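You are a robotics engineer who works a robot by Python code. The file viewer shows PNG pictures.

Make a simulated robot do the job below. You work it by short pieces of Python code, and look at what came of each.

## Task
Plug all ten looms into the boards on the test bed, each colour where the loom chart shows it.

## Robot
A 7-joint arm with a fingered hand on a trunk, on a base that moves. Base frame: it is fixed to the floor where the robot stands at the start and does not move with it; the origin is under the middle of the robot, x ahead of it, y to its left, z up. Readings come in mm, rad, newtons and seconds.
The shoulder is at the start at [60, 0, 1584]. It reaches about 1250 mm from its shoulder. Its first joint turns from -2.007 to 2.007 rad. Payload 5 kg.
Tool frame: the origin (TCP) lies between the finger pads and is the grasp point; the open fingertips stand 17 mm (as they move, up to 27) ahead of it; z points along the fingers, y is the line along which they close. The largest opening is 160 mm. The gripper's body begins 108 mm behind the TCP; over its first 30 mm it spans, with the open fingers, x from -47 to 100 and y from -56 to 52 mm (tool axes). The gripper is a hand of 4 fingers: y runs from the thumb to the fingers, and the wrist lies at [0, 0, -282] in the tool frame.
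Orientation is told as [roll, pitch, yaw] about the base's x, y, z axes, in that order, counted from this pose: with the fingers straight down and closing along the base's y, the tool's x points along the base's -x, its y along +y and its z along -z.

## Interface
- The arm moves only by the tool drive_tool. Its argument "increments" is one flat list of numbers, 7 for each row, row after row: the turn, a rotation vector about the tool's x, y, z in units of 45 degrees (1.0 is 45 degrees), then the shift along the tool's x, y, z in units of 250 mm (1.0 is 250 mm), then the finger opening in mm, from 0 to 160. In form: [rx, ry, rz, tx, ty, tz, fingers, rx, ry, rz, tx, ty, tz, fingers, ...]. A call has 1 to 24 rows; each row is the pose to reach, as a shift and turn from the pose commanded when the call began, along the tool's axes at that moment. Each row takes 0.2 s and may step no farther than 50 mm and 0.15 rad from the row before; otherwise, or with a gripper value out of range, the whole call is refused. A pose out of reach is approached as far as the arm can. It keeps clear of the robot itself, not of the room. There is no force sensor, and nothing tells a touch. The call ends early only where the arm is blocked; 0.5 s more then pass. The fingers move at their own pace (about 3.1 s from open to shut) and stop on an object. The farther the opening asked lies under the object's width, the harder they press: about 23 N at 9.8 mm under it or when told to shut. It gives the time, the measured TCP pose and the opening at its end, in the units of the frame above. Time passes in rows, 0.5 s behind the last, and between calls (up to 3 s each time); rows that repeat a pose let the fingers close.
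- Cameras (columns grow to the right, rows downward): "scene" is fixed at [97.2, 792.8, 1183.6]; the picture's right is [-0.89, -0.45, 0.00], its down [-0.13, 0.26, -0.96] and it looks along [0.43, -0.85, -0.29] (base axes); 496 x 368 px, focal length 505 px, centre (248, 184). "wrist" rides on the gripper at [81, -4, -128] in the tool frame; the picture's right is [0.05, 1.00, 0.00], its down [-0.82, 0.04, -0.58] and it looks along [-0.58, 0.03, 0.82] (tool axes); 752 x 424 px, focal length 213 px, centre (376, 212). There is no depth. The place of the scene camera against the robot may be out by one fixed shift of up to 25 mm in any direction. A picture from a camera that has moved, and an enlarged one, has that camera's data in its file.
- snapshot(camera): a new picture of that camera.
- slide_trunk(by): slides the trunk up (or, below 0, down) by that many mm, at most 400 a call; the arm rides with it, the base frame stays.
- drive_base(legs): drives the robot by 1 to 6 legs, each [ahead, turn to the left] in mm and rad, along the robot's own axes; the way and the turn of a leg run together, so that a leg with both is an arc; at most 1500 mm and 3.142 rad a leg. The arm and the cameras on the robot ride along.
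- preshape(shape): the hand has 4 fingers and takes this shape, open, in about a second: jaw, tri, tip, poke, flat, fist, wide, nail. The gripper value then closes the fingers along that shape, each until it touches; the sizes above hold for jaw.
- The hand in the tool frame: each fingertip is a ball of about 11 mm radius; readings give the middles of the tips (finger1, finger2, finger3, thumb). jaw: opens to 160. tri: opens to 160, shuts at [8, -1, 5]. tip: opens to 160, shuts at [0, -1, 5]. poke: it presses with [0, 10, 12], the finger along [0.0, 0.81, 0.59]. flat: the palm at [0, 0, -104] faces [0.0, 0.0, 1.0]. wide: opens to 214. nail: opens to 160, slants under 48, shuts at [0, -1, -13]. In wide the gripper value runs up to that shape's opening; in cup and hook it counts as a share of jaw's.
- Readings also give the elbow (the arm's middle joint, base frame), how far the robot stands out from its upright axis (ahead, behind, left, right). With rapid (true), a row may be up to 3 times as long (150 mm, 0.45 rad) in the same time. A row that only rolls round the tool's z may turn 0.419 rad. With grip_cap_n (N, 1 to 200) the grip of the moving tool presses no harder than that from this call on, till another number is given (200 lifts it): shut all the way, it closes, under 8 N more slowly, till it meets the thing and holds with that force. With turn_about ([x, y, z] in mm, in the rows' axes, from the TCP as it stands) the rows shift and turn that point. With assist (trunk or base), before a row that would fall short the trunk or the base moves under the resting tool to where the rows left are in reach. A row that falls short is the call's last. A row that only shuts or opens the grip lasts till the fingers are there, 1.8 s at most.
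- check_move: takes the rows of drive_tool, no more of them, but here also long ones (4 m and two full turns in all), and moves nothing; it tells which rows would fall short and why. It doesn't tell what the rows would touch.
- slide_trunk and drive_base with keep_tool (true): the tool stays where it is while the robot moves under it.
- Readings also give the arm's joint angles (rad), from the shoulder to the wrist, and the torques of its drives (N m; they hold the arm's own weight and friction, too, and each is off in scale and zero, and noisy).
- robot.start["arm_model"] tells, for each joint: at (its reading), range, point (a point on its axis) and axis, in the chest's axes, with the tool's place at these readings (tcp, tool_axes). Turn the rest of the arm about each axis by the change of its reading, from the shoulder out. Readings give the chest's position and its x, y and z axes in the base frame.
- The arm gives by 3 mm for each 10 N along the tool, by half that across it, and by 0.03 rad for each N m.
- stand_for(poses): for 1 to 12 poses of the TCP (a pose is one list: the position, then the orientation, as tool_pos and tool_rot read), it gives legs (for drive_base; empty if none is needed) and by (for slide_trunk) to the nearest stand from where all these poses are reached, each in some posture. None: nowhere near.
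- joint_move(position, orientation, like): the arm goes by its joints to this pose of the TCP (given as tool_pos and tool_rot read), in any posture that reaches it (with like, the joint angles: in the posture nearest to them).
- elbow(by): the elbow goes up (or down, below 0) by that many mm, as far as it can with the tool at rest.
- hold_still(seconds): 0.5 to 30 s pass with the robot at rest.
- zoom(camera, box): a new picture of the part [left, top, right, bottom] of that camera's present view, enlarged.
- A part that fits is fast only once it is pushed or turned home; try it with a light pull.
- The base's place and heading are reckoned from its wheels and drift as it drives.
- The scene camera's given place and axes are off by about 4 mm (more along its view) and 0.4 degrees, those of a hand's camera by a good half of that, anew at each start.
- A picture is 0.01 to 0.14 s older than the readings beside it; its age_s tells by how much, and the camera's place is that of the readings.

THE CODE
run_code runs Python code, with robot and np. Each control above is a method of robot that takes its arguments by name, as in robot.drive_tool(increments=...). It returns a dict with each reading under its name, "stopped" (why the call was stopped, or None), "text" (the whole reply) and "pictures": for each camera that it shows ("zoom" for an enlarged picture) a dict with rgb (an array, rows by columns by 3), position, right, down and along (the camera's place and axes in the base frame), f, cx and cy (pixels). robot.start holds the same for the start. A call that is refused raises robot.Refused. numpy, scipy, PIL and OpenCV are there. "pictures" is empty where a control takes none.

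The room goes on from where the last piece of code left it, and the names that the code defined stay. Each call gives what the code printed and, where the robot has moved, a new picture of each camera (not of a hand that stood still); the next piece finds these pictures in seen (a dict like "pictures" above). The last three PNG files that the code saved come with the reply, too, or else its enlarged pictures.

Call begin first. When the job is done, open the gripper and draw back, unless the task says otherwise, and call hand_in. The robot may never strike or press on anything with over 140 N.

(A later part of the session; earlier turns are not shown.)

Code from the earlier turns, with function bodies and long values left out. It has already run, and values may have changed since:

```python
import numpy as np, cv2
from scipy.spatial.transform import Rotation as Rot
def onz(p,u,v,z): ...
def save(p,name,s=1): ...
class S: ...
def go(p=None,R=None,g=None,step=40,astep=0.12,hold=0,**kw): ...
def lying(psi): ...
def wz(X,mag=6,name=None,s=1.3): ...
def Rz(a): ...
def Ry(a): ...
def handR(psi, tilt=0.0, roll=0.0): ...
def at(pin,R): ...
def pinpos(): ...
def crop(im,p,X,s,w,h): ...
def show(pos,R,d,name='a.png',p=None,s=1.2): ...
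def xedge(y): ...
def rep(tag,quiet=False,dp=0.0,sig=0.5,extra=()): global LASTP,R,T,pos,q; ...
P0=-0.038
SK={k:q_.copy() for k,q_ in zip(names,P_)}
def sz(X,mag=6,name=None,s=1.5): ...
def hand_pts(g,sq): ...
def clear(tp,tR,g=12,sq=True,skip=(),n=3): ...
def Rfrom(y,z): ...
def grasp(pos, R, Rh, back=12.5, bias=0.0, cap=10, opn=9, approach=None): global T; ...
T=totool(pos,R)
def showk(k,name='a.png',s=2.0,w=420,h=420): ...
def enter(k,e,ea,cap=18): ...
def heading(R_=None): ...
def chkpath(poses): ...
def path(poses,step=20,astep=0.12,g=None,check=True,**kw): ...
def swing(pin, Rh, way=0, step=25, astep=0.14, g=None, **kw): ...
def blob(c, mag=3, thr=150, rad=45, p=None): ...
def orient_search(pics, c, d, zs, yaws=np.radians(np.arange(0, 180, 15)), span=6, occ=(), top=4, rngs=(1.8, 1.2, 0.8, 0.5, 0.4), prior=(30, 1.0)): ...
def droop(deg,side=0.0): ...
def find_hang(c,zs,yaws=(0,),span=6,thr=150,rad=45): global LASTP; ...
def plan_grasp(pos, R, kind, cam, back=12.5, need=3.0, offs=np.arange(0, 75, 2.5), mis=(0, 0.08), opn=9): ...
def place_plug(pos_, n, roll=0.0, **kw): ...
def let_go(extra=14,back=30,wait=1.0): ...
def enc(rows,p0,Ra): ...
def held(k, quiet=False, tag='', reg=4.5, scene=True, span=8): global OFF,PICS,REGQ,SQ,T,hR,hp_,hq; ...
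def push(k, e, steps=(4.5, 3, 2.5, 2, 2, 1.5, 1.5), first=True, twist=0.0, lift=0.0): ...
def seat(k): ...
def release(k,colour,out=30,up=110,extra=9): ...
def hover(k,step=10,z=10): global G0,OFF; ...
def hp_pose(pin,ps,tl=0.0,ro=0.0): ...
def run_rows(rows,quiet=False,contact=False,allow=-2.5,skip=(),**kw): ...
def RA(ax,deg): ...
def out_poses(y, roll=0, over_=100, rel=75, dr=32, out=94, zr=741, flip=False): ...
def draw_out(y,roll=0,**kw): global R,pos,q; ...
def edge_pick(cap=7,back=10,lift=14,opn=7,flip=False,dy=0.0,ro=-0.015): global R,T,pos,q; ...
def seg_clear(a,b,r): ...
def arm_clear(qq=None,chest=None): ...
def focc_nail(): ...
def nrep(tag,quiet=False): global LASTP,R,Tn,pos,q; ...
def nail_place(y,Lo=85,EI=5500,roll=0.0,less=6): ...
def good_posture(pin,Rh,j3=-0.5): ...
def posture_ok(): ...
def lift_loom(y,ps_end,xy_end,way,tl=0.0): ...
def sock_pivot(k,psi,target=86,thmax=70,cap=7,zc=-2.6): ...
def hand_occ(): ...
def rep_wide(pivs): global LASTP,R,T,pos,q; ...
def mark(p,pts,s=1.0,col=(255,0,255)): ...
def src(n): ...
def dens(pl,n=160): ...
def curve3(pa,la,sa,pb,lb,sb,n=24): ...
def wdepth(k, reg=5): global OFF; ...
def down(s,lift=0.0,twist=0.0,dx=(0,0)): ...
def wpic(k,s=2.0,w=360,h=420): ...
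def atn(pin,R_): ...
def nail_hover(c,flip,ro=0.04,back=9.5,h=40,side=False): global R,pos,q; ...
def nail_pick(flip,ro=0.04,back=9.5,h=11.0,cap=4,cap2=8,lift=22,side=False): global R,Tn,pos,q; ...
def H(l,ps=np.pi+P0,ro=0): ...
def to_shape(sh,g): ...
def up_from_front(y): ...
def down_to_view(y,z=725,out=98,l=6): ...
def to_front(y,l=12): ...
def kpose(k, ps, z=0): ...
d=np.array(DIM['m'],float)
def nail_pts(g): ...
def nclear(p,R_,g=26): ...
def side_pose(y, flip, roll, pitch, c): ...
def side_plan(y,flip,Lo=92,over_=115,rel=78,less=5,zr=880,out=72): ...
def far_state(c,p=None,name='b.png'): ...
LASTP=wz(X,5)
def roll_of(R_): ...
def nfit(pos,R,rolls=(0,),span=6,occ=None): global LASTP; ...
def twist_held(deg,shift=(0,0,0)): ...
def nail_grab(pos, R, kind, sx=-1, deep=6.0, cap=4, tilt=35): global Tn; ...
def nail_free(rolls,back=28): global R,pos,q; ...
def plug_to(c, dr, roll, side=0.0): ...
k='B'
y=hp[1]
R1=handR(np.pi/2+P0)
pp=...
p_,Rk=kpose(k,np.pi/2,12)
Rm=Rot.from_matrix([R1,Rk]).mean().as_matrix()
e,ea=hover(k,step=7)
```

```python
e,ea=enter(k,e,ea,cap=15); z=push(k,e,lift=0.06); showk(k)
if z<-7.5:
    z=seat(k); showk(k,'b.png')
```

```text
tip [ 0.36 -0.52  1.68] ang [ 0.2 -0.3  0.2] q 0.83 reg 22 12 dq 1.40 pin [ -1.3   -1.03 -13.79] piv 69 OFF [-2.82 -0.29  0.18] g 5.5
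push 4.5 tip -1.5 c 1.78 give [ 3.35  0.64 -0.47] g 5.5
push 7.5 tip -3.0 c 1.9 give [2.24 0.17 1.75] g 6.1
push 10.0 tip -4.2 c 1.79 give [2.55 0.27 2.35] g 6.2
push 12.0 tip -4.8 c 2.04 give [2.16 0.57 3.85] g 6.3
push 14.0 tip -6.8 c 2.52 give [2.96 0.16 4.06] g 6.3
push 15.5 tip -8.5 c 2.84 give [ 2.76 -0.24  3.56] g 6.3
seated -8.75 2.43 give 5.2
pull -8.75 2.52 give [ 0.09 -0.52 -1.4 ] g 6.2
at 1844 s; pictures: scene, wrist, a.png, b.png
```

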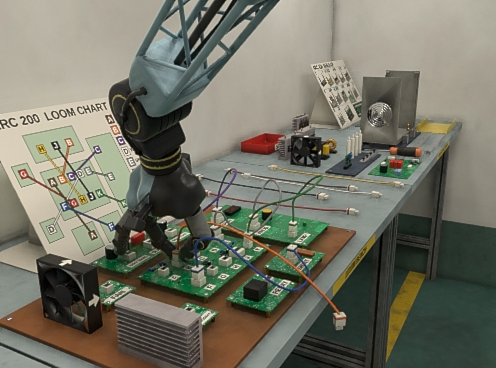

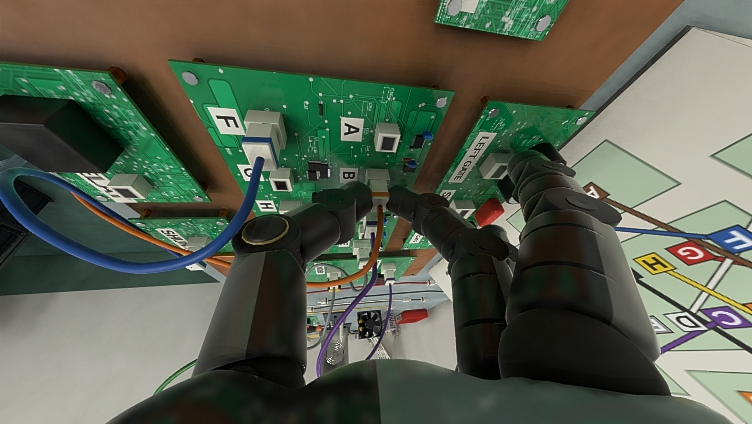

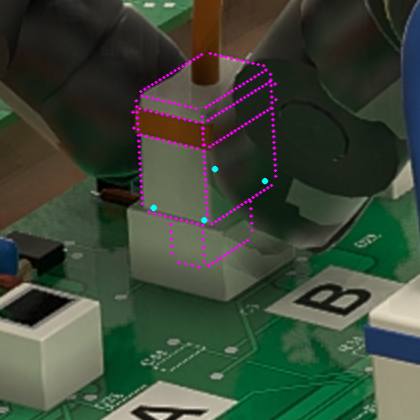

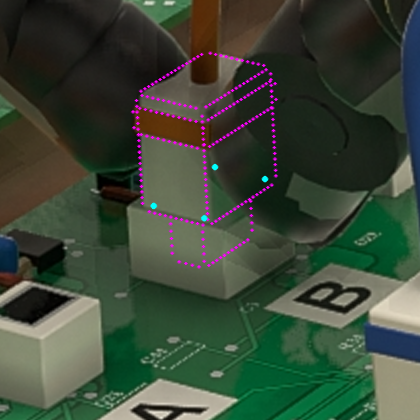

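```python
release(k,'orange',out=22,up=150)
b=sz([400,130,800],1.7,'b.png',1.6)
y=135; to_front(y); down_to_view(y,z=772,out=92,l=10)
pos,R,q=find_hang([265,y,745],[droop(a,s) for a in (40,52,65,80) for s in (-0.15,0,0.15)],np.arange(-90,90,20),rad=55); show(pos,R,d); print(roll_of(R))
```

```text
home? B (np.float64(-8.75), np.float64(2.14))
want [-0.71  0.68 -0.5   2.24 -1.93 -0.25  0.77]
joint move None [0.49 0.06 0.21] [-0.761, 0.686, -0.527, 2.232, -1.929, -0.269, 0.77]
resync [0.49 0.06 0.21] [-1.89  2.57 -0.51]
[-1.063, 1.422, -0.443, 2.339, -0.44, -0.75, -0.206]
hang [281.28 123.63 737.88] nose [ 0.01 -0.   -1.  ] droop 90 width [0.77 0.64 0.  ] q 0.84 from edge 28
48.02114364266479
at 1861 s; pictures: scene, wrist, b.png, a.png
```

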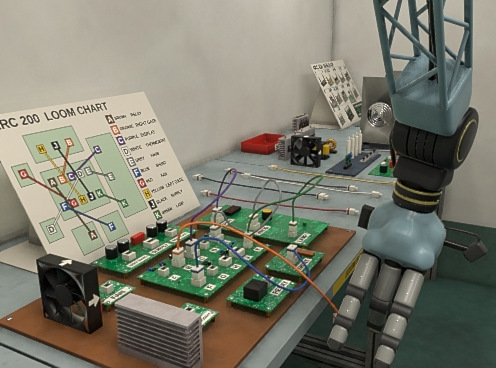

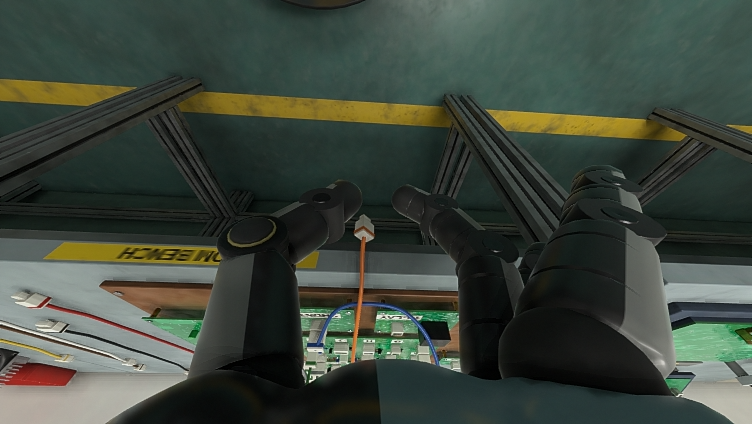

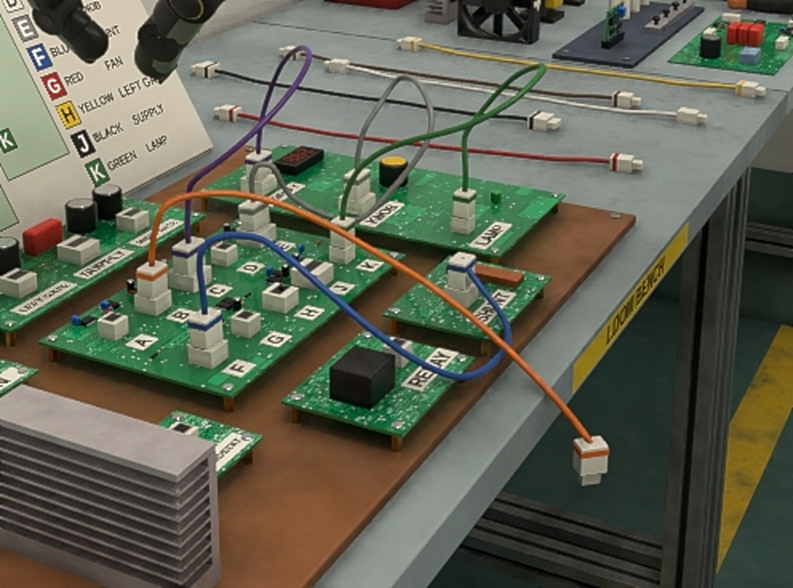

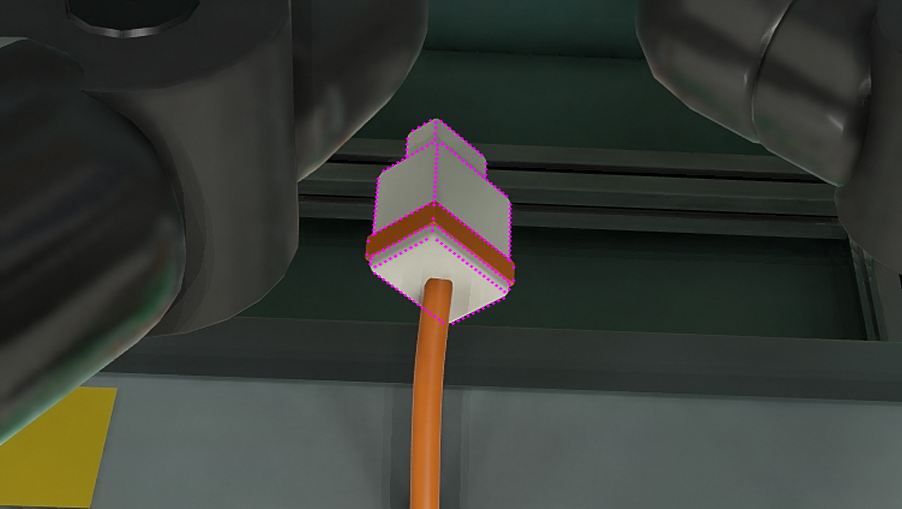

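```python
Rh=plan_grasp(pos,R,'t',-1,back=11,mis=(0,.1,.2),need=2.5,opn=8)
grasp(pos,R,Rh,back=11,cap=3,opn=8); show(pos,R,d)
pin=np.array([xedge(124)-46,124,774.]); wh=np.arctan2(R[1,1],R[0,1])%np.pi; turn=np.radians(110)-wh; print(np.degrees(wh),np.degrees(turn))
pp=[(at(pin,S.cR),S.cR.copy())]+[(at(pin,Rz(turn*t)@S.cR),Rz(turn*t)@S.cR) for t in (0.5,1)]
print([clear(*p_,22,False,n=1) for p_ in pp],chkpath(pp)[:200])
```

```text
plan: off 22.5 mis 0.2 (2.8, 'th', 'bench') heading 208 z [ 0.34  0.18 -0.92]
clear [(2.8, 'th', 'bench'), (29.4, 'th', 'bed')] [(5.4, 'th', 'bench'), (31.9, 'th', 'bed')]
plug [279.04 120.77 736.47] nose [ 0.01  0.01 -1.  ] width [0.76 0.64 0.01] q 0.85
around [-0.67  0.52 -9.36] 0.86
around [ -0.59  -0.21 -11.11] 0.78
closed g 6.1 pin [ -0.47  -0.04 -10.93] piv 68.5 wdir [-0.93  0.03  0.37] q 0.82 idle [110.5  -3.3] [110.6  -5.1]
29.812741534617675 80.18725846538231
[[(21.7, 'th', 'bench')], [(7.2, 'th', 'bench')], [(3.5, 'th', 'bench')]] every row is in reach
fingertips at the last pose, as now bent (base frame): [[164.0, 60.0, 772.0], [244.0, 121.0, 774.0], [146.0, 112.0, 796.0], [274.0, 131.0, 777.0]]
at 1868 s; pictures: scene, wrist, a.png
```

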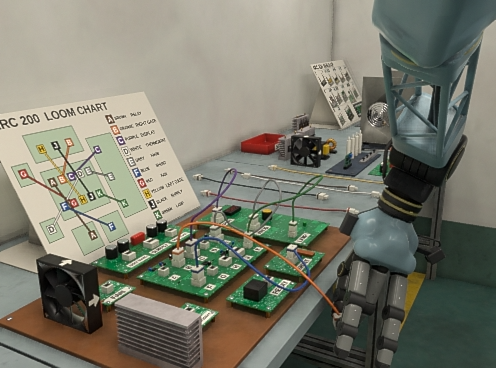

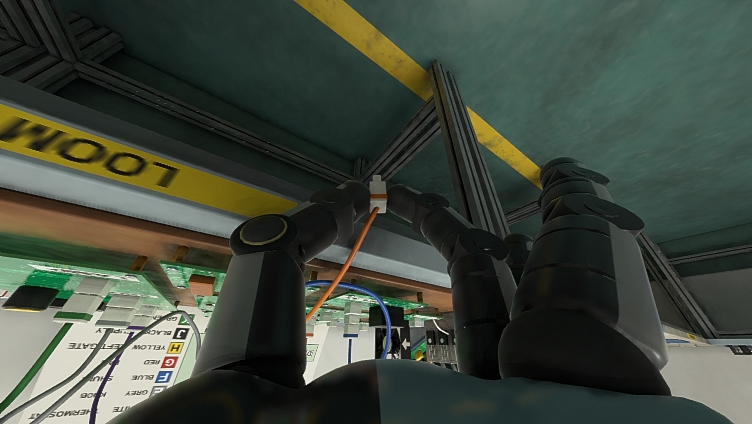

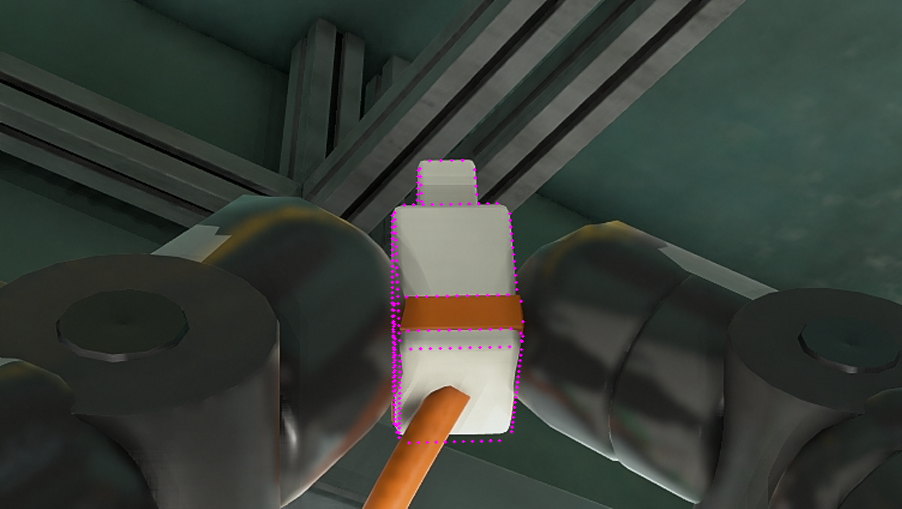

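```python
turn=np.radians(76); R1=S.cR.copy(); pin=np.array([xedge(124)-48,121,774.])
pp=[(at(pin,R1),R1)]+[(at(pin,Rz(turn*t)@R1),Rz(turn*t)@R1) for t in (0.5,1)]
path(pp,step=6,astep=0.1); go(S.cp+[2,0,-2],step=2,quiet=True); rep('turned')
go(g=26,hold=5,quiet=True); go(S.cp+S.cR[:,0]*[1,1,0]*30+[-6,0,8],step=6,quiet=True,hold=3)
Rv=H(15,np.pi+0.3); swing([xedge(124)-78,110,775],Rv,step=10,astep=0.12); go(hold=6,quiet=True)
pos,R,q=find_hang([279,124,742],[droop(a,0) for a in (80,90,100)],np.arange(-90,90,20),rad=55); show(pos,R,d); print(np.degrees(np.arctan2(R[1,1],R[0,1]))%180)
```

```text
turned g 5.7 pin [ -0.52  -0.06 -10.94] piv 68.1 wdir [-0.93  0.02  0.37] q 0.77 idle [110.5  -3.3] [110.6  -5.1]
hang [278.08 142.13 733.15] nose [ 0.01  0.   -1.  ] droop 90 width [-0.96  0.27 -0.  ] q 0.89 from edge 32
164.212578803732
at 1882 s; pictures: scene, wrist, a.png
```

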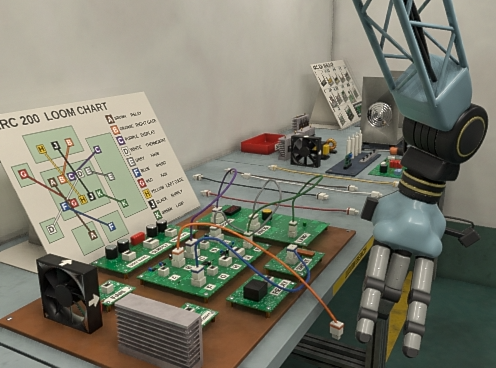

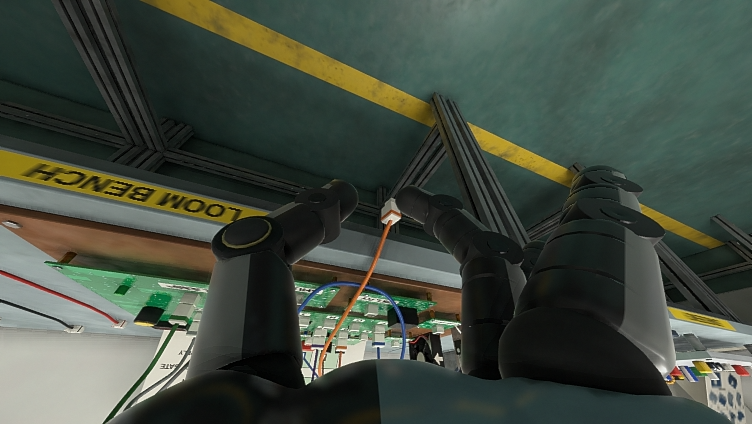

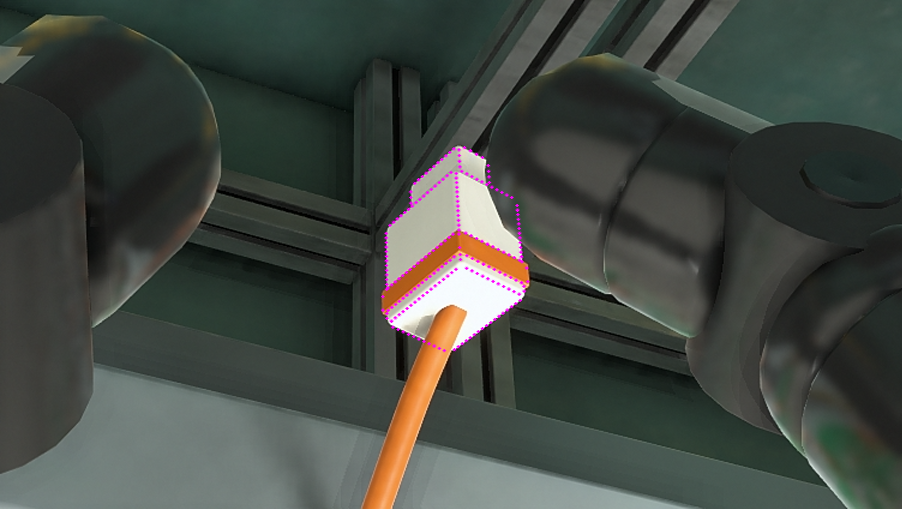

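```python
code='''
def whead(R_): return np.degrees(np.arctan2(R_[1,1],R_[0,1]))%180
def see_free(c):
    X=blob(c,3,130,30); X=np.array(c)-[0,0,0] if X is None else X
    global LASTP
    LASTP=wz(X,6); r=orient_search([LASTP],X,d,[droop(90)],np.radians(np.arange(-90,90,18)),5,hand_occ(),prior=(25,1.0)); print('  free',r[0],'width heading %.0f'%whead(r[1]),'q %.2f'%r[3]); return r[0],r[1],r[3]
def spin_to(pos,R,lo,hi,Rv,n=6,press=2.0):
    for i in range(n):
        w=whead(R); 
        if lo<=w<=hi: break
        err=((lo+hi)/2-w+90)%180-90; s=1 if err>0 else -1; a=Rv[:,1]; ext=(abs(a@R[:,1])*d[0]+abs(a@R[:,0])*d[1])/2; pin=pos-10*R[:,2]; xb=Rv[:,0]*[1,1,0]; xb/=np.linalg.norm(xb)
        go(at(pin+xb*22,Rv),Rv,g=32,step=8,quiet=True); go(at(pin+xb*1,Rv),Rv,step=5,quiet=True)
        side=-s*a*(16-ext+press); go(at(pin+xb*1+side,Rv),Rv,step=3,quiet=True,allow=-4); go(at(pin+xb*(1+min(14,abs(err)*0.2))+side,Rv),Rv,step=2,quiet=True,allow=-4)
        go(at(pin+xb*14,Rv),Rv,step=2.5,quiet=True); go(at(pin+xb*24,Rv),Rv,step=5,quiet=True,hold=10)
        p2,R2,q_=see_free(pos)
        if q_>0.55: pos,R=p2,R2
    return pos,R
'''
open('/workdir/runs/start0/h27.py','a').write(code); exec(code)
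Rv=H(27,np.pi+P0+0.33); pin=pos-10*R[:,2]; print(clear(at(pin,Rv),Rv,32,False),clear(at(pin+Rv[:,1]*9,Rv),Rv,32,False),clear(at(pin-Rv[:,1]*9,Rv),Rv,32,False))
pos,R=spin_to(pos,R,92,125,Rv,n=4); show(pos,R,d)
```

```text
[(10.0, 'th', 'bench'), (35.2, 'thnail', 'beam'), (42.6, 'th', 'bed')] [(12.9, 'th', 'bench'), (38.1, 'thnail', 'beam'), (45.4, 'th', 'bed')] [(7.1, 'th', 'bench'), (32.3, 'thnail', 'beam'), (39.7, 'th', 'bed')]
  free [279.28 141.71 732.59] width heading 167 q 0.91
  free [277.72 141.89 733.26] width heading 168 q 0.88
  free [279.1  141.28 732.76] width heading 168 q 0.88
  free [278.57 141.85 732.29] width heading 168 q 0.92
at 1916 s; pictures: scene, wrist, a.png
```

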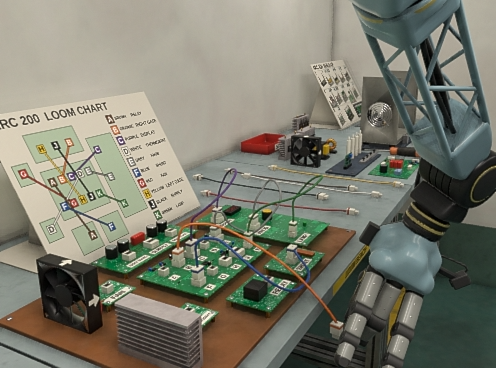

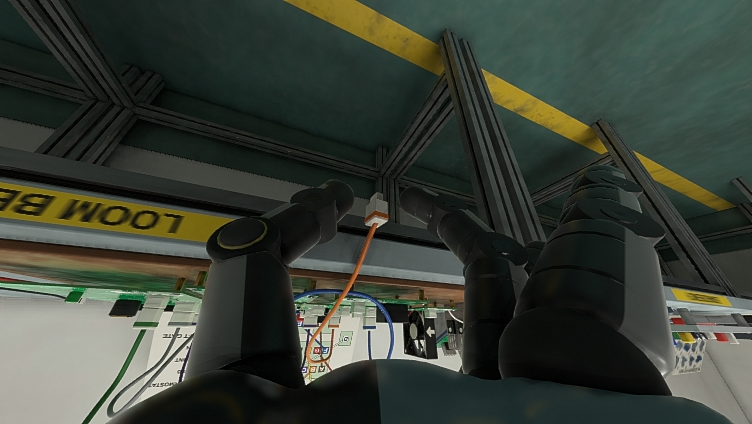

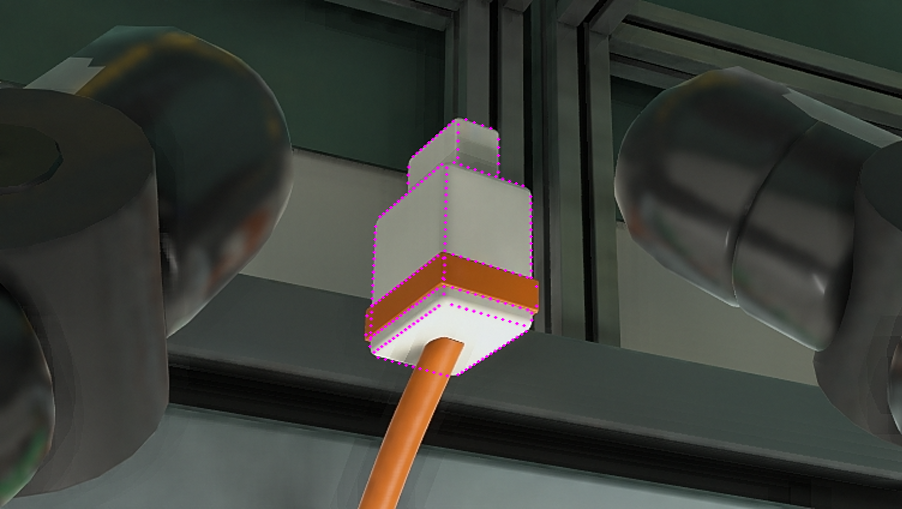

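```python
a_=Rv[:,1]; ext=(abs(a_@R[:,1])*d[0]+abs(a_@R[:,0])*d[1])/2; pin=pos-10*R[:,2]; xb=Rv[:,0]*[1,1,0]; xb/=np.linalg.norm(xb); side=a_*(16-ext+7); ims=[]
def shot(): p=wz(pos,5); ims.append(crop(np.ascontiguousarray(p['rgb']),p,pos,1,300,330))
go(at(pin-xb*2,Rv),Rv,step=5,quiet=True,hold=1); shot()
go(at(pin-xb*2+side,Rv),Rv,step=3,quiet=True,hold=1); shot()
go(at(pin+xb*6+side,Rv),Rv,step=2,quiet=True,hold=1); shot()
go(at(pin+xb*13+side,Rv),Rv,step=2,quiet=True,hold=1); shot()
go(at(pin+xb*13,Rv),Rv,step=2.5,quiet=True,hold=1); shot()
go(at(pin+xb*24,Rv),Rv,step=5,quiet=True,hold=10); shot()
pos,R,q=see_free(pos); save(np.vstack([np.hstack(ims[:3]),np.hstack(ims[3:])]),'a.png')
```

```text
free [278.56 142.27 732.47] width heading 168 q 0.89
at 1926 s; pictures: scene, wrist, a.png
```

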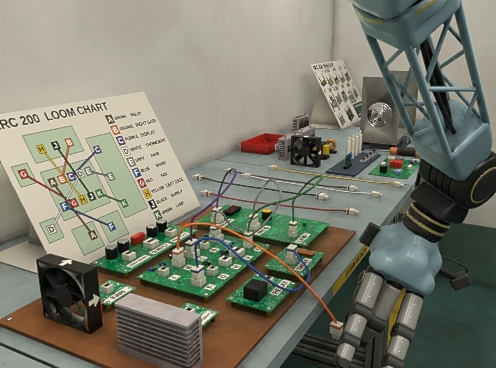

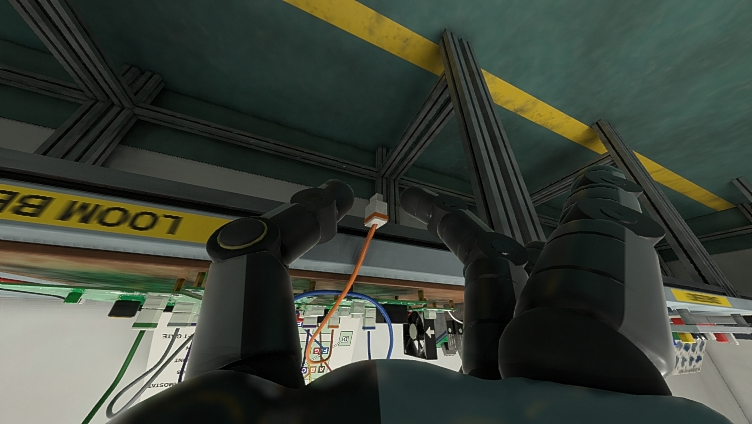

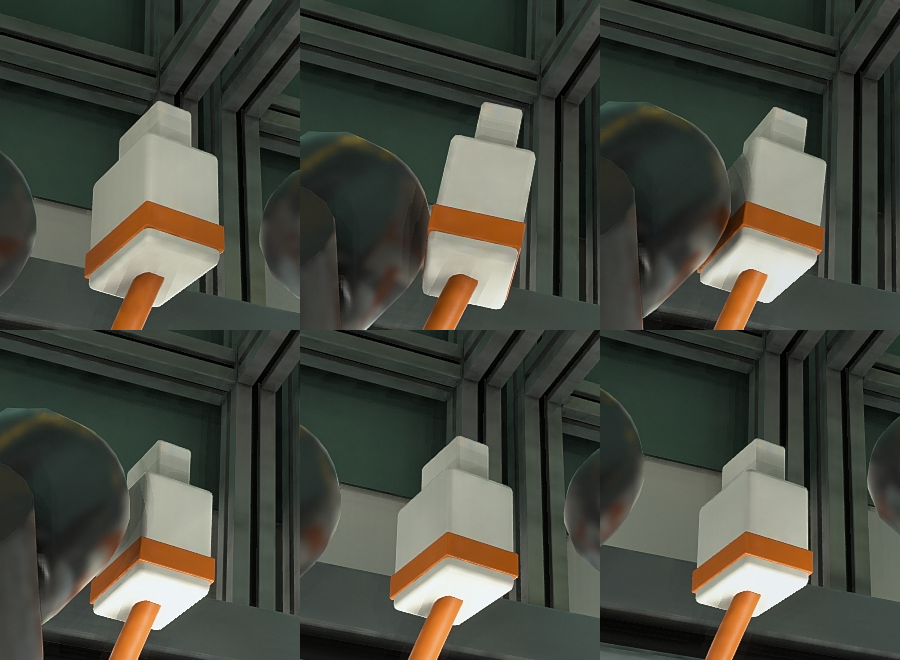

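```python
code='''
def shift_hang(pos,R,Rv,y2,dz=0,out=0,kind='t',cap=3,turn=0.0):
    global T
    wd=d[1] if kind=='t' else d[0]; xb=Rv[:,0]*[1,1,0]; xb/=np.linalg.norm(xb); pin=pos-11*R[:,2]
    go(at(pin+xb*20,Rv),Rv,g=26,step=8,quiet=True); go(at(pin,Rv),Rv,step=4,quiet=True); go(g=0,hold=6,grip_cap_n=cap,quiet=True); print('g',S.g)
    new=np.array([pin[0]+0.037*(y2-pin[1])-out,y2,pin[2]+dz]); R2=Rz(turn)@Rv
    path([(at((pin+new)/2+[-6,0,4],Rv),Rv),(at(new,R2),R2)],step=6); go(g=28,hold=6,quiet=True); go(at(new+xb*24,R2),R2,step=4,quiet=True,hold=10)
    return new+11*R[:,2]
'''
open('/workdir/runs/start0/h27.py','a').write(code); exec(code)
Rv=H(27,np.pi+P0+0.22); c=shift_hang(pos,R,Rv,75,dz=3)
c=blob(c+[0,12,0],3,130,45); print(c); pos,R,q=see_free(c); show(pos,R,d); b=sz([400,130,800],1.7,'b.png',1.6)
```

```text
g 7.1
[278.87  83.99 739.41]
  free [286.27  81.99 746.74] width heading 15 q 0.45
at 1939 s; pictures: scene, wrist, a.png, b.png
```

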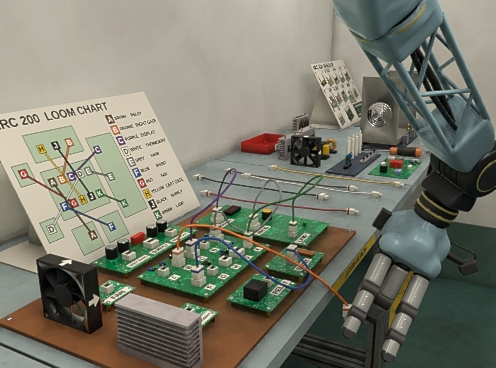

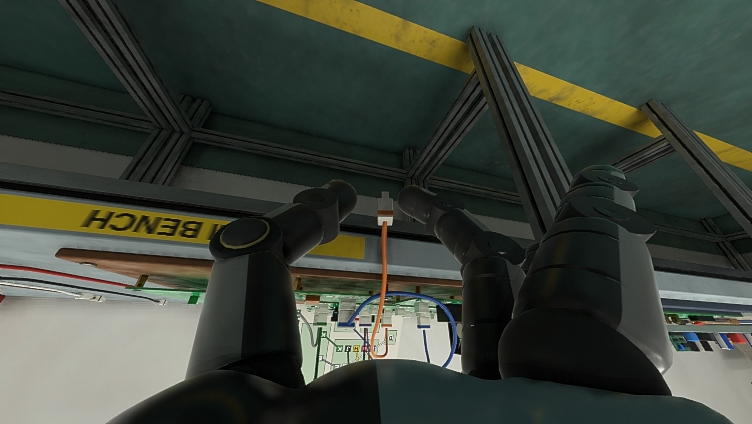

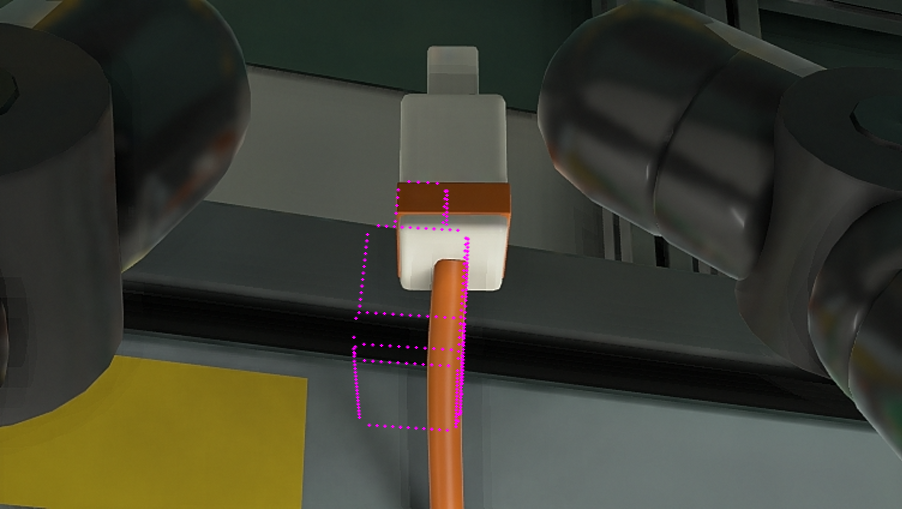

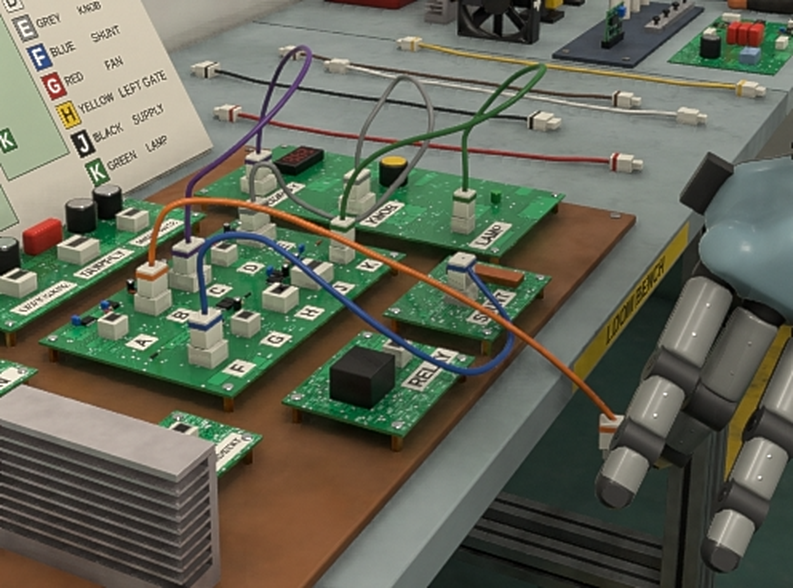

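```python
X=onz(LASTP,452/1.2,190/1.2,741); print(X); pos,R,q=nfit(X-[0,0,8],lying(0)@Ry(np.pi/2)@np.eye(3) if False else Rfrom([np.cos(0.26),np.sin(0.26),0],[0,0,-1]),(-10,0,10),span=8,occ=hand_occ()); print(whead(R))
assert q>0.6
Rv=H(24,np.pi+P0+0.25); grasp(pos,R,Rv,back=11,cap=4,opn=8); pin=pinpos()
R2=H(15,np.pi+P0-0.5)
path([(at(pin+[-12,5,35],Rv),Rv),(at([275,120,835],H(15)),H(15)),(at([285,215,845],R2),R2),(at([270,215,800],H(20,np.pi+P0+0.1)),H(20,np.pi+P0+0.1)),(at([xedge(215)-36,215,752],H(26,np.pi+P0+0.15)),H(26,np.pi+P0+0.15))],step=8,astep=0.08)
go(g=28,hold=6,quiet=True); go(S.cp+[-24,-3,0],step=4,quiet=True,hold=10)
pos,R,q=find_hang([xedge(215)-33,212,742],[droop(90)],np.arange(-90,90,15),rad=45,thr=120); show(pos,R,d); print(whead(R)); b=sz([400,170,800],1.7,'b.png',1.6)
```

```text
[277.61  83.7  741.  ]
plug [273.05  82.36 735.67] nose [ 0.04  0.   -1.  ] roll 74 q 0.85
14.18437899369727
clear [(16.8, 'th', 'bench'), (42.4, 'th', 'beam')] [(18.0, 'th', 'bench'), (43.6, 'th', 'beam')]
plug [273.9   84.08 734.22] nose [ 0.03 -0.   -1.  ] width [0.97 0.25 0.03] q 0.82
around [  0.59   0.86 -10.31] 0.89
around [  0.29  -0.74 -10.86] 0.86
closed g 9.6 pin [ -0.77   0.46 -10.78] piv 67.9 wdir [-0.93  0.01  0.38] q 0.61 idle [106.7  -0.7] [107.8  -1.4]
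hang [280.29 205.71 732.15] nose [ 0.01  0.01 -1.  ] droop 91 width [-0.99  0.14 -0.01] q 0.88 from edge 32
171.89079282078535
at 1961 s; pictures: scene, wrist, a.png, b.png
```

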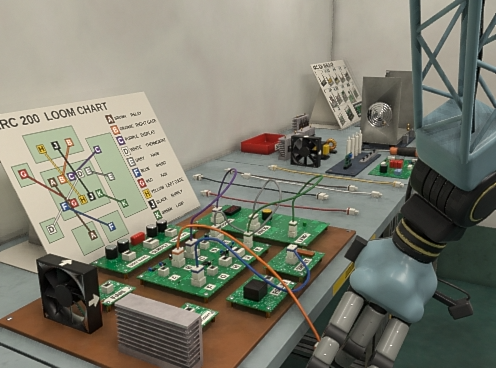

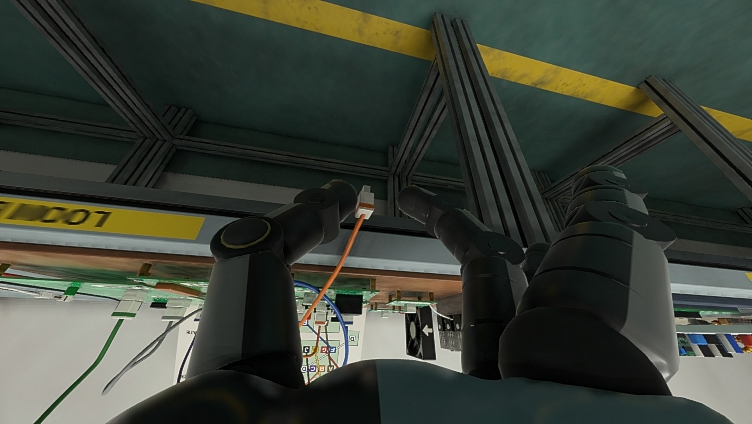

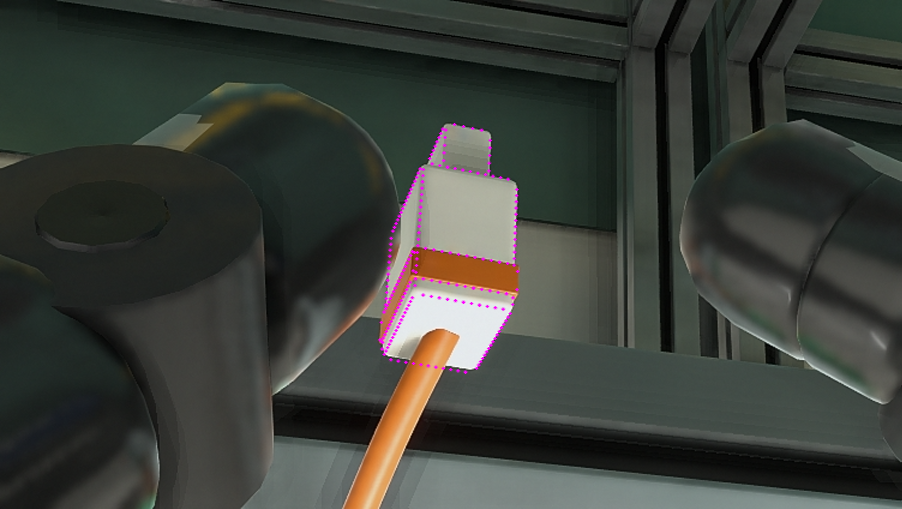

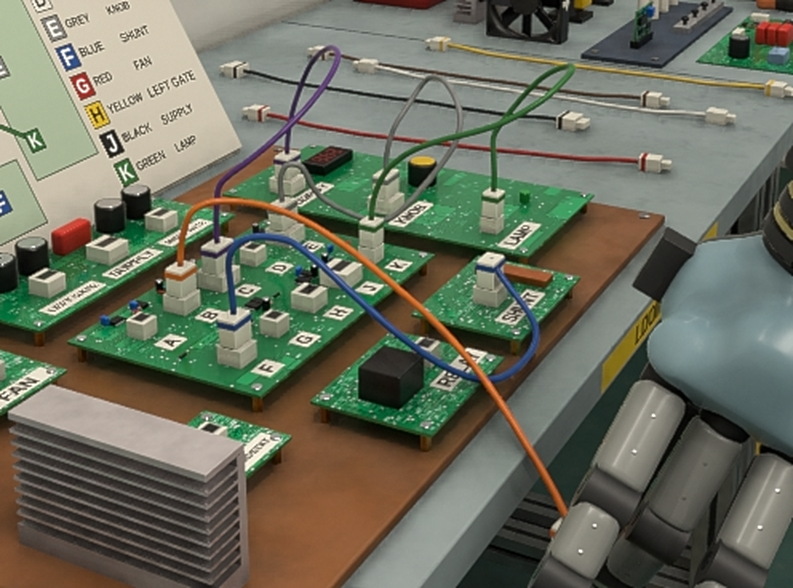

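```python
code='''
_hp0=hand_pts; IDLE=None
def hand_pts(g,sq):
    if IDLE is None or not sq: return _hp0(g,sq)
    P1,Rr,N=_hp0(g,True); a=g/2+10; t=(IDLE-95)/30.; keep=[i for i,n in enumerate(N) if not n.startswith('idle')]; P=list(P1[keep]);Rr=list(Rr[keep]);N=[N[i] for i in keep]
    i=(IDLE,5-20*t**1.15); ip=(62+13*t,-58-5*t)
    for sx in (30,-30):
        for p,q_,r in (((sx,)+i,(sx,)+ip,11.5),((sx,)+ip,(sx,38,-104),13)):
            for u in np.linspace(0,1,16): P.append(np.array(p)*(1-u)+np.array(q_)*u);Rr.append(r);N.append('idle%+d'%sx)
    return np.array(P),np.array(Rr),N
'''
open('/workdir/runs/start0/h27.py','a').write(code); exec(code)
k='RGATE'
for ps in (-90,-85,-80,-75):
  for IDLE,zt in ((110,0),(110,-4.5),(95,-4.5),(95,-8)):
    for tl in (15,24):
        Rq=handR(np.radians(ps)+P0,-np.radians(tl),0.05); p_=at(SK[k]+[0,0,8+zt+14],Rq)
        print(ps,IDLE,zt,tl,clear(p_,Rq,7,True,skip=(k,),n=3))
IDLE=None
save(wz(pos,3),'a.png',0.5)
```

```text
-90 110 0 15 [(-0.9, 'thnail', 'cap4'), (1.7, 'thnail', 'cap3'), (5.6, 'idle+30', 'Eplug')]
-90 110 0 24 [(-0.9, 'thnail', 'cap4'), (2.2, 'thnail', 'cap3'), (2.7, 'idle+30', 'Eplug')]
-90 110 -4.5 15 [(-2.4, 'th', 'cap4'), (0.6, 'thnail', 'cap3'), (2.9, 'idle+30', 'Eplug')]
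-90 110 -4.5 24 [(-2.4, 'th', 'cap4'), (-0.7, 'thnail', 'cap3'), (0.2, 'idle+30', 'Eplug')]
-90 95 -4.5 15 [(-12.6, 'idle+30', 'Eplug'), (-2.4, 'th', 'cap4'), (0.6, 'thnail', 'cap3')]
-90 95 -4.5 24 [(-12.8, 'idle+30', 'Eplug'), (-2.4, 'th', 'cap4'), (-0.9, 'idle+30', 'E')]
-90 95 -8 15 [(-12.6, 'idle+30', 'Eplug'), (-5.1, 'th', 'cap4'), (0.0, 'idle+30', 'E')]
-90 95 -8 24 [(-12.8, 'idle+30', 'Eplug'), (-5.1, 'th', 'cap4'), (-4.4, 'idle+30', 'E')]
-85 110 0 15 [(-1.0, 'thnail', 'cap4'), (1.2, 'thnail', 'cap3'), (6.8, 'idle+30', 'Eplug')]
-85 110 0 24 [(-0.3, 'thnail', 'cap4'), (1.9, 'thnail', 'cap3'), (4.3, 'idle+30', 'Eplug')]
-85 110 -4.5 15 [(-2.3, 'th', 'cap4'), (-0.3, 'thnail', 'cap3'), (4.5, 'idle+30', 'Eplug')]
-85 110 -4.5 24 [(-2.4, 'th', 'cap4'), (-0.4, 'thnail', 'cap3'), (3.1, 'idle+30', 'Eplug')]
-85 95 -4.5 15 [(-4.4, 'idle+30', 'Eplug'), (-2.3, 'th', 'cap4'), (-0.3, 'thnail', 'cap3')]
-85 95 -4.5 24 [(-5.9, 'idle+30', 'Eplug'), (-2.4, 'th', 'cap4'), (-0.4, 'thnail', 'cap3')]
-85 95 -8 15 [(-5.0, 'th', 'cap4'), (-4.4, 'idle+30', 'Eplug'), (-0.8, 'th', 'cap3')]
-85 95 -8 24 [(-5.9, 'idle+30', 'Eplug'), (-5.1, 'th', 'cap4'), (-2.5, 'idle+30', 'E')]
-80 110 0 15 [(-0.5, 'thnail', 'cap4'), (1.5, 'thnail', 'cap3'), (12.0, 'idle+30', 'Eplug')]
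-80 110 0 24 [(1.3, 'thnail', 'cap4'), (1.5, 'thnail', 'cap3'), (10.0, 'idle+30', 'Eplug')]
-80 110 -4.5 15 [(-2.0, 'th', 'cap4'), (0.3, 'th', 'cap3'), (10.2, 'idle+30', 'Eplug')]
-80 110 -4.5 24 [(-2.1, 'th', 'cap4'), (0.3, 'thnail', 'cap3'), (9.2, 'idle+30', 'Eplug')]
-80 95 -4.5 15 [(-2.0, 'th', 'cap4'), (0.3, 'th', 'cap3'), (3.5, 'idle+30', 'Eplug')]
-80 95 -4.5 24 [(-2.1, 'th', 'cap4'), (0.3, 'thnail', 'cap3'), (2.0, 'idle+30', 'Eplug')]
-80 95 -8 15 [(-4.7, 'th', 'cap4'), (-1.8, 'th', 'cap3'), (3.5, 'idle+30', 'Eplug')]
-80 95 -8 24 [(-4.7, 'th', 'cap4'), (-1.7, 'th', 'cap3'), (2.0, 'idle+30', 'Eplug')]
-75 110 0 15 [(1.1, 'thnail', 'cap4'), (1.3, 'thnail', 'cap3'), (18.5, 'thnail', 'gates')]
-75 110 0 24 [(1.4, 'thnail', 'cap3'), (2.2, 'th', 'cap4'), (17.6, 'idle+30', 'Eplug')]
-75 110 -4.5 15 [(-1.6, 'th', 'cap4'), (-0.3, 'th', 'cap3'), (14.0, 'thnail', 'gates')]
-75 110 -4.5 24 [(-1.6, 'th', 'cap4'), (-0.3, 'th', 'cap3'), (13.8, 'thnail', 'gates')]
-75 95 -4.5 15 [(-1.6, 'th', 'cap4'), (-0.3, 'th', 'cap3'), (7.0, 'idle-30', 'Eplug')]
-75 95 -4.5 24 [(-1.6, 'th', 'cap4'), (-0.3, 'th', 'cap3'), (9.3, 'idle-30', 'Eplug')]
-75 95 -8 15 [(-4.0, 'th', 'cap4'), (-2.5, 'th', 'cap3'), (4.9, 'idle-30', 'Eplug')]
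-75 95 -8 24 [(-4.1, 'th', 'cap4'), (-2.5, 'th', 'cap3'), (6.6, 'idle-30', 'Eplug')]
at 1961 s; pictures: a.png
```

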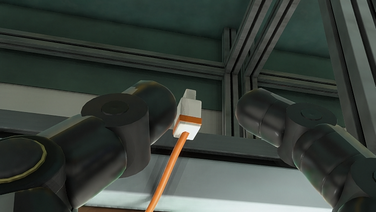

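```python
Rv=H(23,np.pi+P0+0.2); grasp(pos,R,Rv,back=13.5,cap=4,opn=11); rep('cap4',sig=2); print(T[1][:,0]); show(pos,R,d)
p_,Rk=kpose(k,-np.pi/2,-4.5); IDLE=108; print(Rk[:,2],np.degrees(heading(Rk)),clear(p_,Rk,7,True,skip=(k,))); IDLE=None
pin=pinpos(); R2=H(0)
path([(at(pin+[-12,0,45],Rv),Rv),(at([300,195,865],R2),R2),(at([410,170,990],R2),R2)],step=13,astep=0.06); rep('up'); print(S.r['joint angles'])
```

```text
clear [(14.7, 'th', 'bench'), (40.3, 'th', 'beam')] [(12.2, 'idle-30', 'bench'), (38.3, 'idle-30', 'beam')]
plug [281.81 205.82 731.69] nose [ 0.  0. -1.] width [ 0.99 -0.14  0.  ] q 0.90
around [  0.38   0.12 -12.91] 0.92
closed g 9.5 pin [  0.95   1.27 -12.57] piv 67.7 wdir [-0.92 -0.13  0.37] q 0.88 idle [105.4  -0.8] [105.8  -0.2]
cap4 g 9.5 pin [  1.06   1.73 -12.17] piv 67.9 wdir [-0.92 -0.13  0.37] q 0.87 idle [105.4  -0.8] [105.8  -0.2]
[-0.11  0.99  0.06]
[-0.04  0.37 -0.93] -84.92470816026118 [(-2.2, 'th', 'cap4'), (-0.6, 'th', 'cap3'), (2.7, 'idle+30', 'Eplug')]
up g 8.9 pin [  1.01   2.09 -12.13] piv 68.0 wdir [-0.92 -0.11  0.37] q 0.73 idle [105.4  -0.8] [105.8  -0.2]
[-0.119, 0.84, 0.265, 2.065, -0.658, 0.319, -0.639]
at 1972 s; pictures: scene, wrist, a.png
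```

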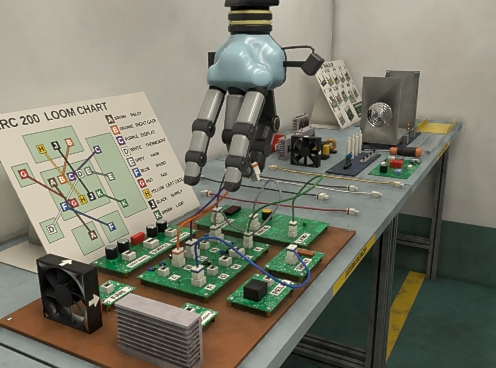

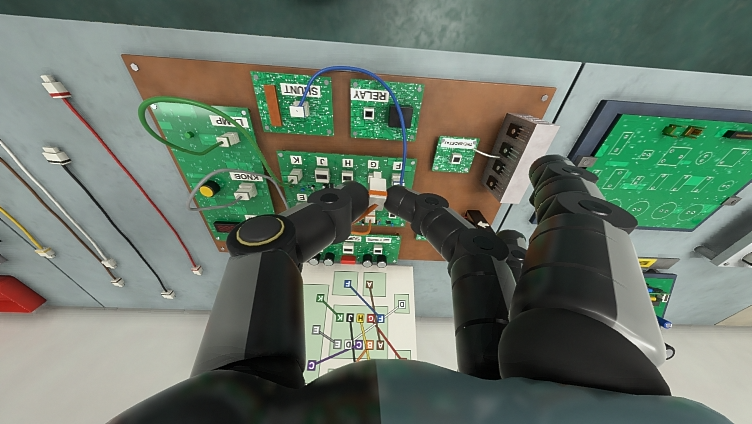

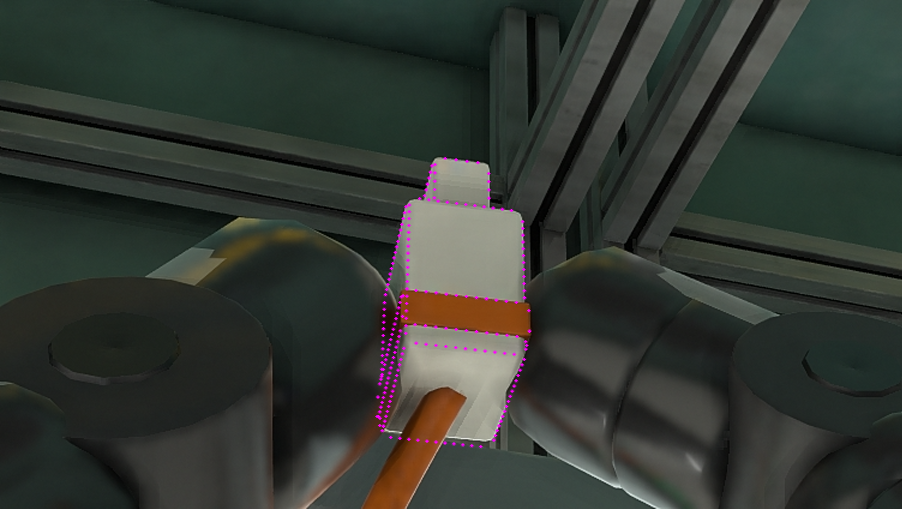

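```python
p_,Rk=kpose(k,-np.pi/2,12)
swing([560,110,1010],H(10,np.radians(255)),way=1,step=14,astep=0.1)
swing([668,62,950],Rk,way=1,step=12,astep=0.1); rep('there'); print(S.r['joint angles'])
b=sz([600,80,900],2,'b.png',1.7)
```

```text
there g 8.9 pin [  0.95   1.94 -12.23] piv 67.9 wdir [-0.92 -0.11  0.37] q 0.83 idle [105.4  -0.8] [105.8  -0.2]
[0.545, 1.466, 0.998, 1.286, -0.848, 0.918, -2.847]
at 1979 s; pictures: scene, wrist, b.png
```

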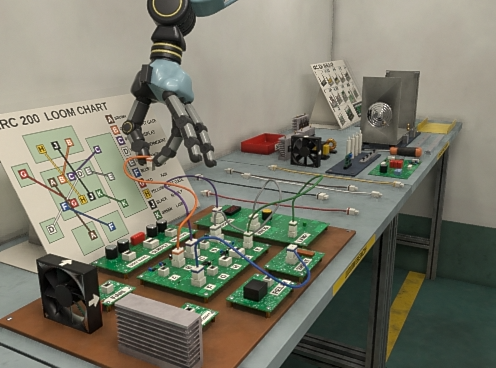

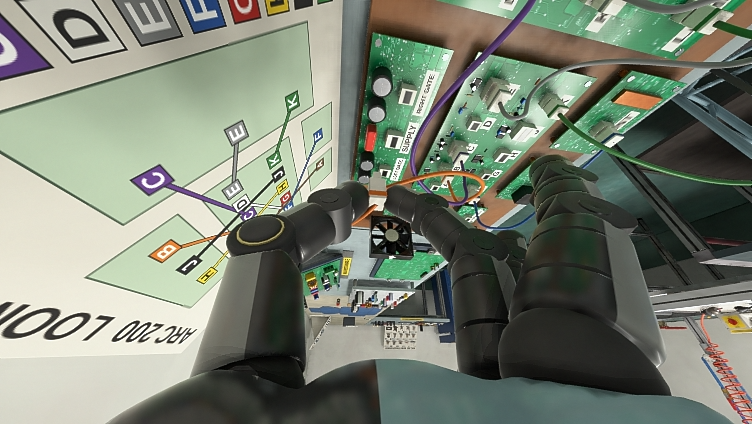

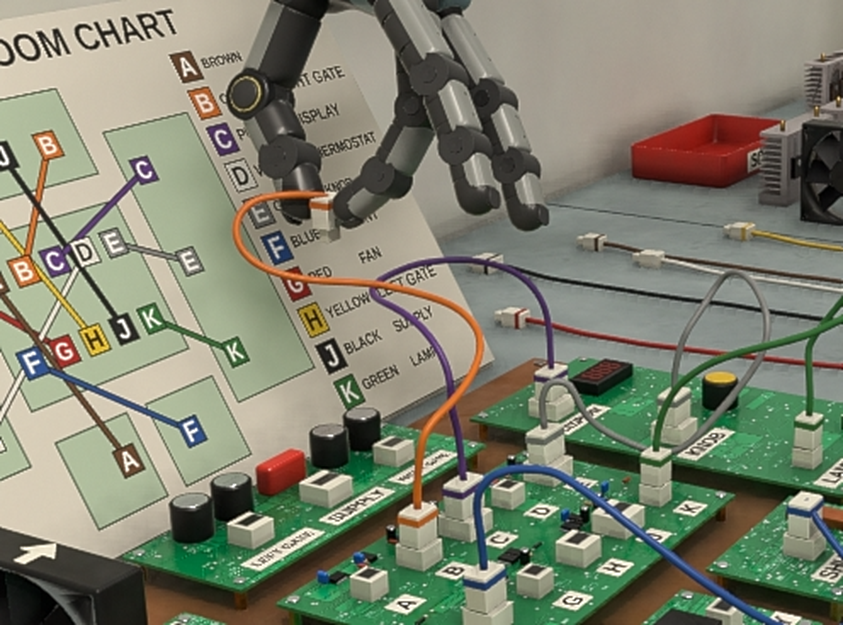

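```python
IDLE=106
p_,Rk=kpose(k,-np.pi/2,12); print(chkpath([(at([660,61,870],Rk),Rk),(p_,Rk),(p_-[0,0,20],Rk)])[:200])
path([(at([662,61,872],Rk),Rk)],step=10); e,ea=hover(k,step=7); showk(k); print(S.r['joint angles']); b=sz([600,80,880],2.4,'b.png',1.7)
```

```text
every row is in reach
fingertips at the last pose, as now bent (base frame): [[529.0, 30.0, 822.0], [619.0, 68.0, 825.0], [526.0, 86.0, 845.0], [651.0, 70.0, 826.0]]
clear when home [(-5.2, 'th', 'cap4'), (-3.0, 'th', 'cap3'), (-0.5, 'idle+30', 'Eplug')]
 tip [0.45 3.46 8.13] ang [-0.4  0.2  0.5] q 0.73 reg 47 12 dq 1.55 pin [  0.96   2.04 -12.29] piv 68 OFF [-0.63 -3.7   1.82] g 8.9
 tip [-0.59 -0.35  4.65] ang [ 0.5 -0.4 -0. ] q 0.76 reg 31 12 dq 1.70 pin [  0.9    1.93 -12.29] piv 68 OFF [ 0.06 -3.08  1.67] g 8.9
[0.548, 1.573, 0.923, 1.292, -0.888, 0.805, -2.864]
at 1983 s; pictures: scene, wrist, a.png, b.png
```

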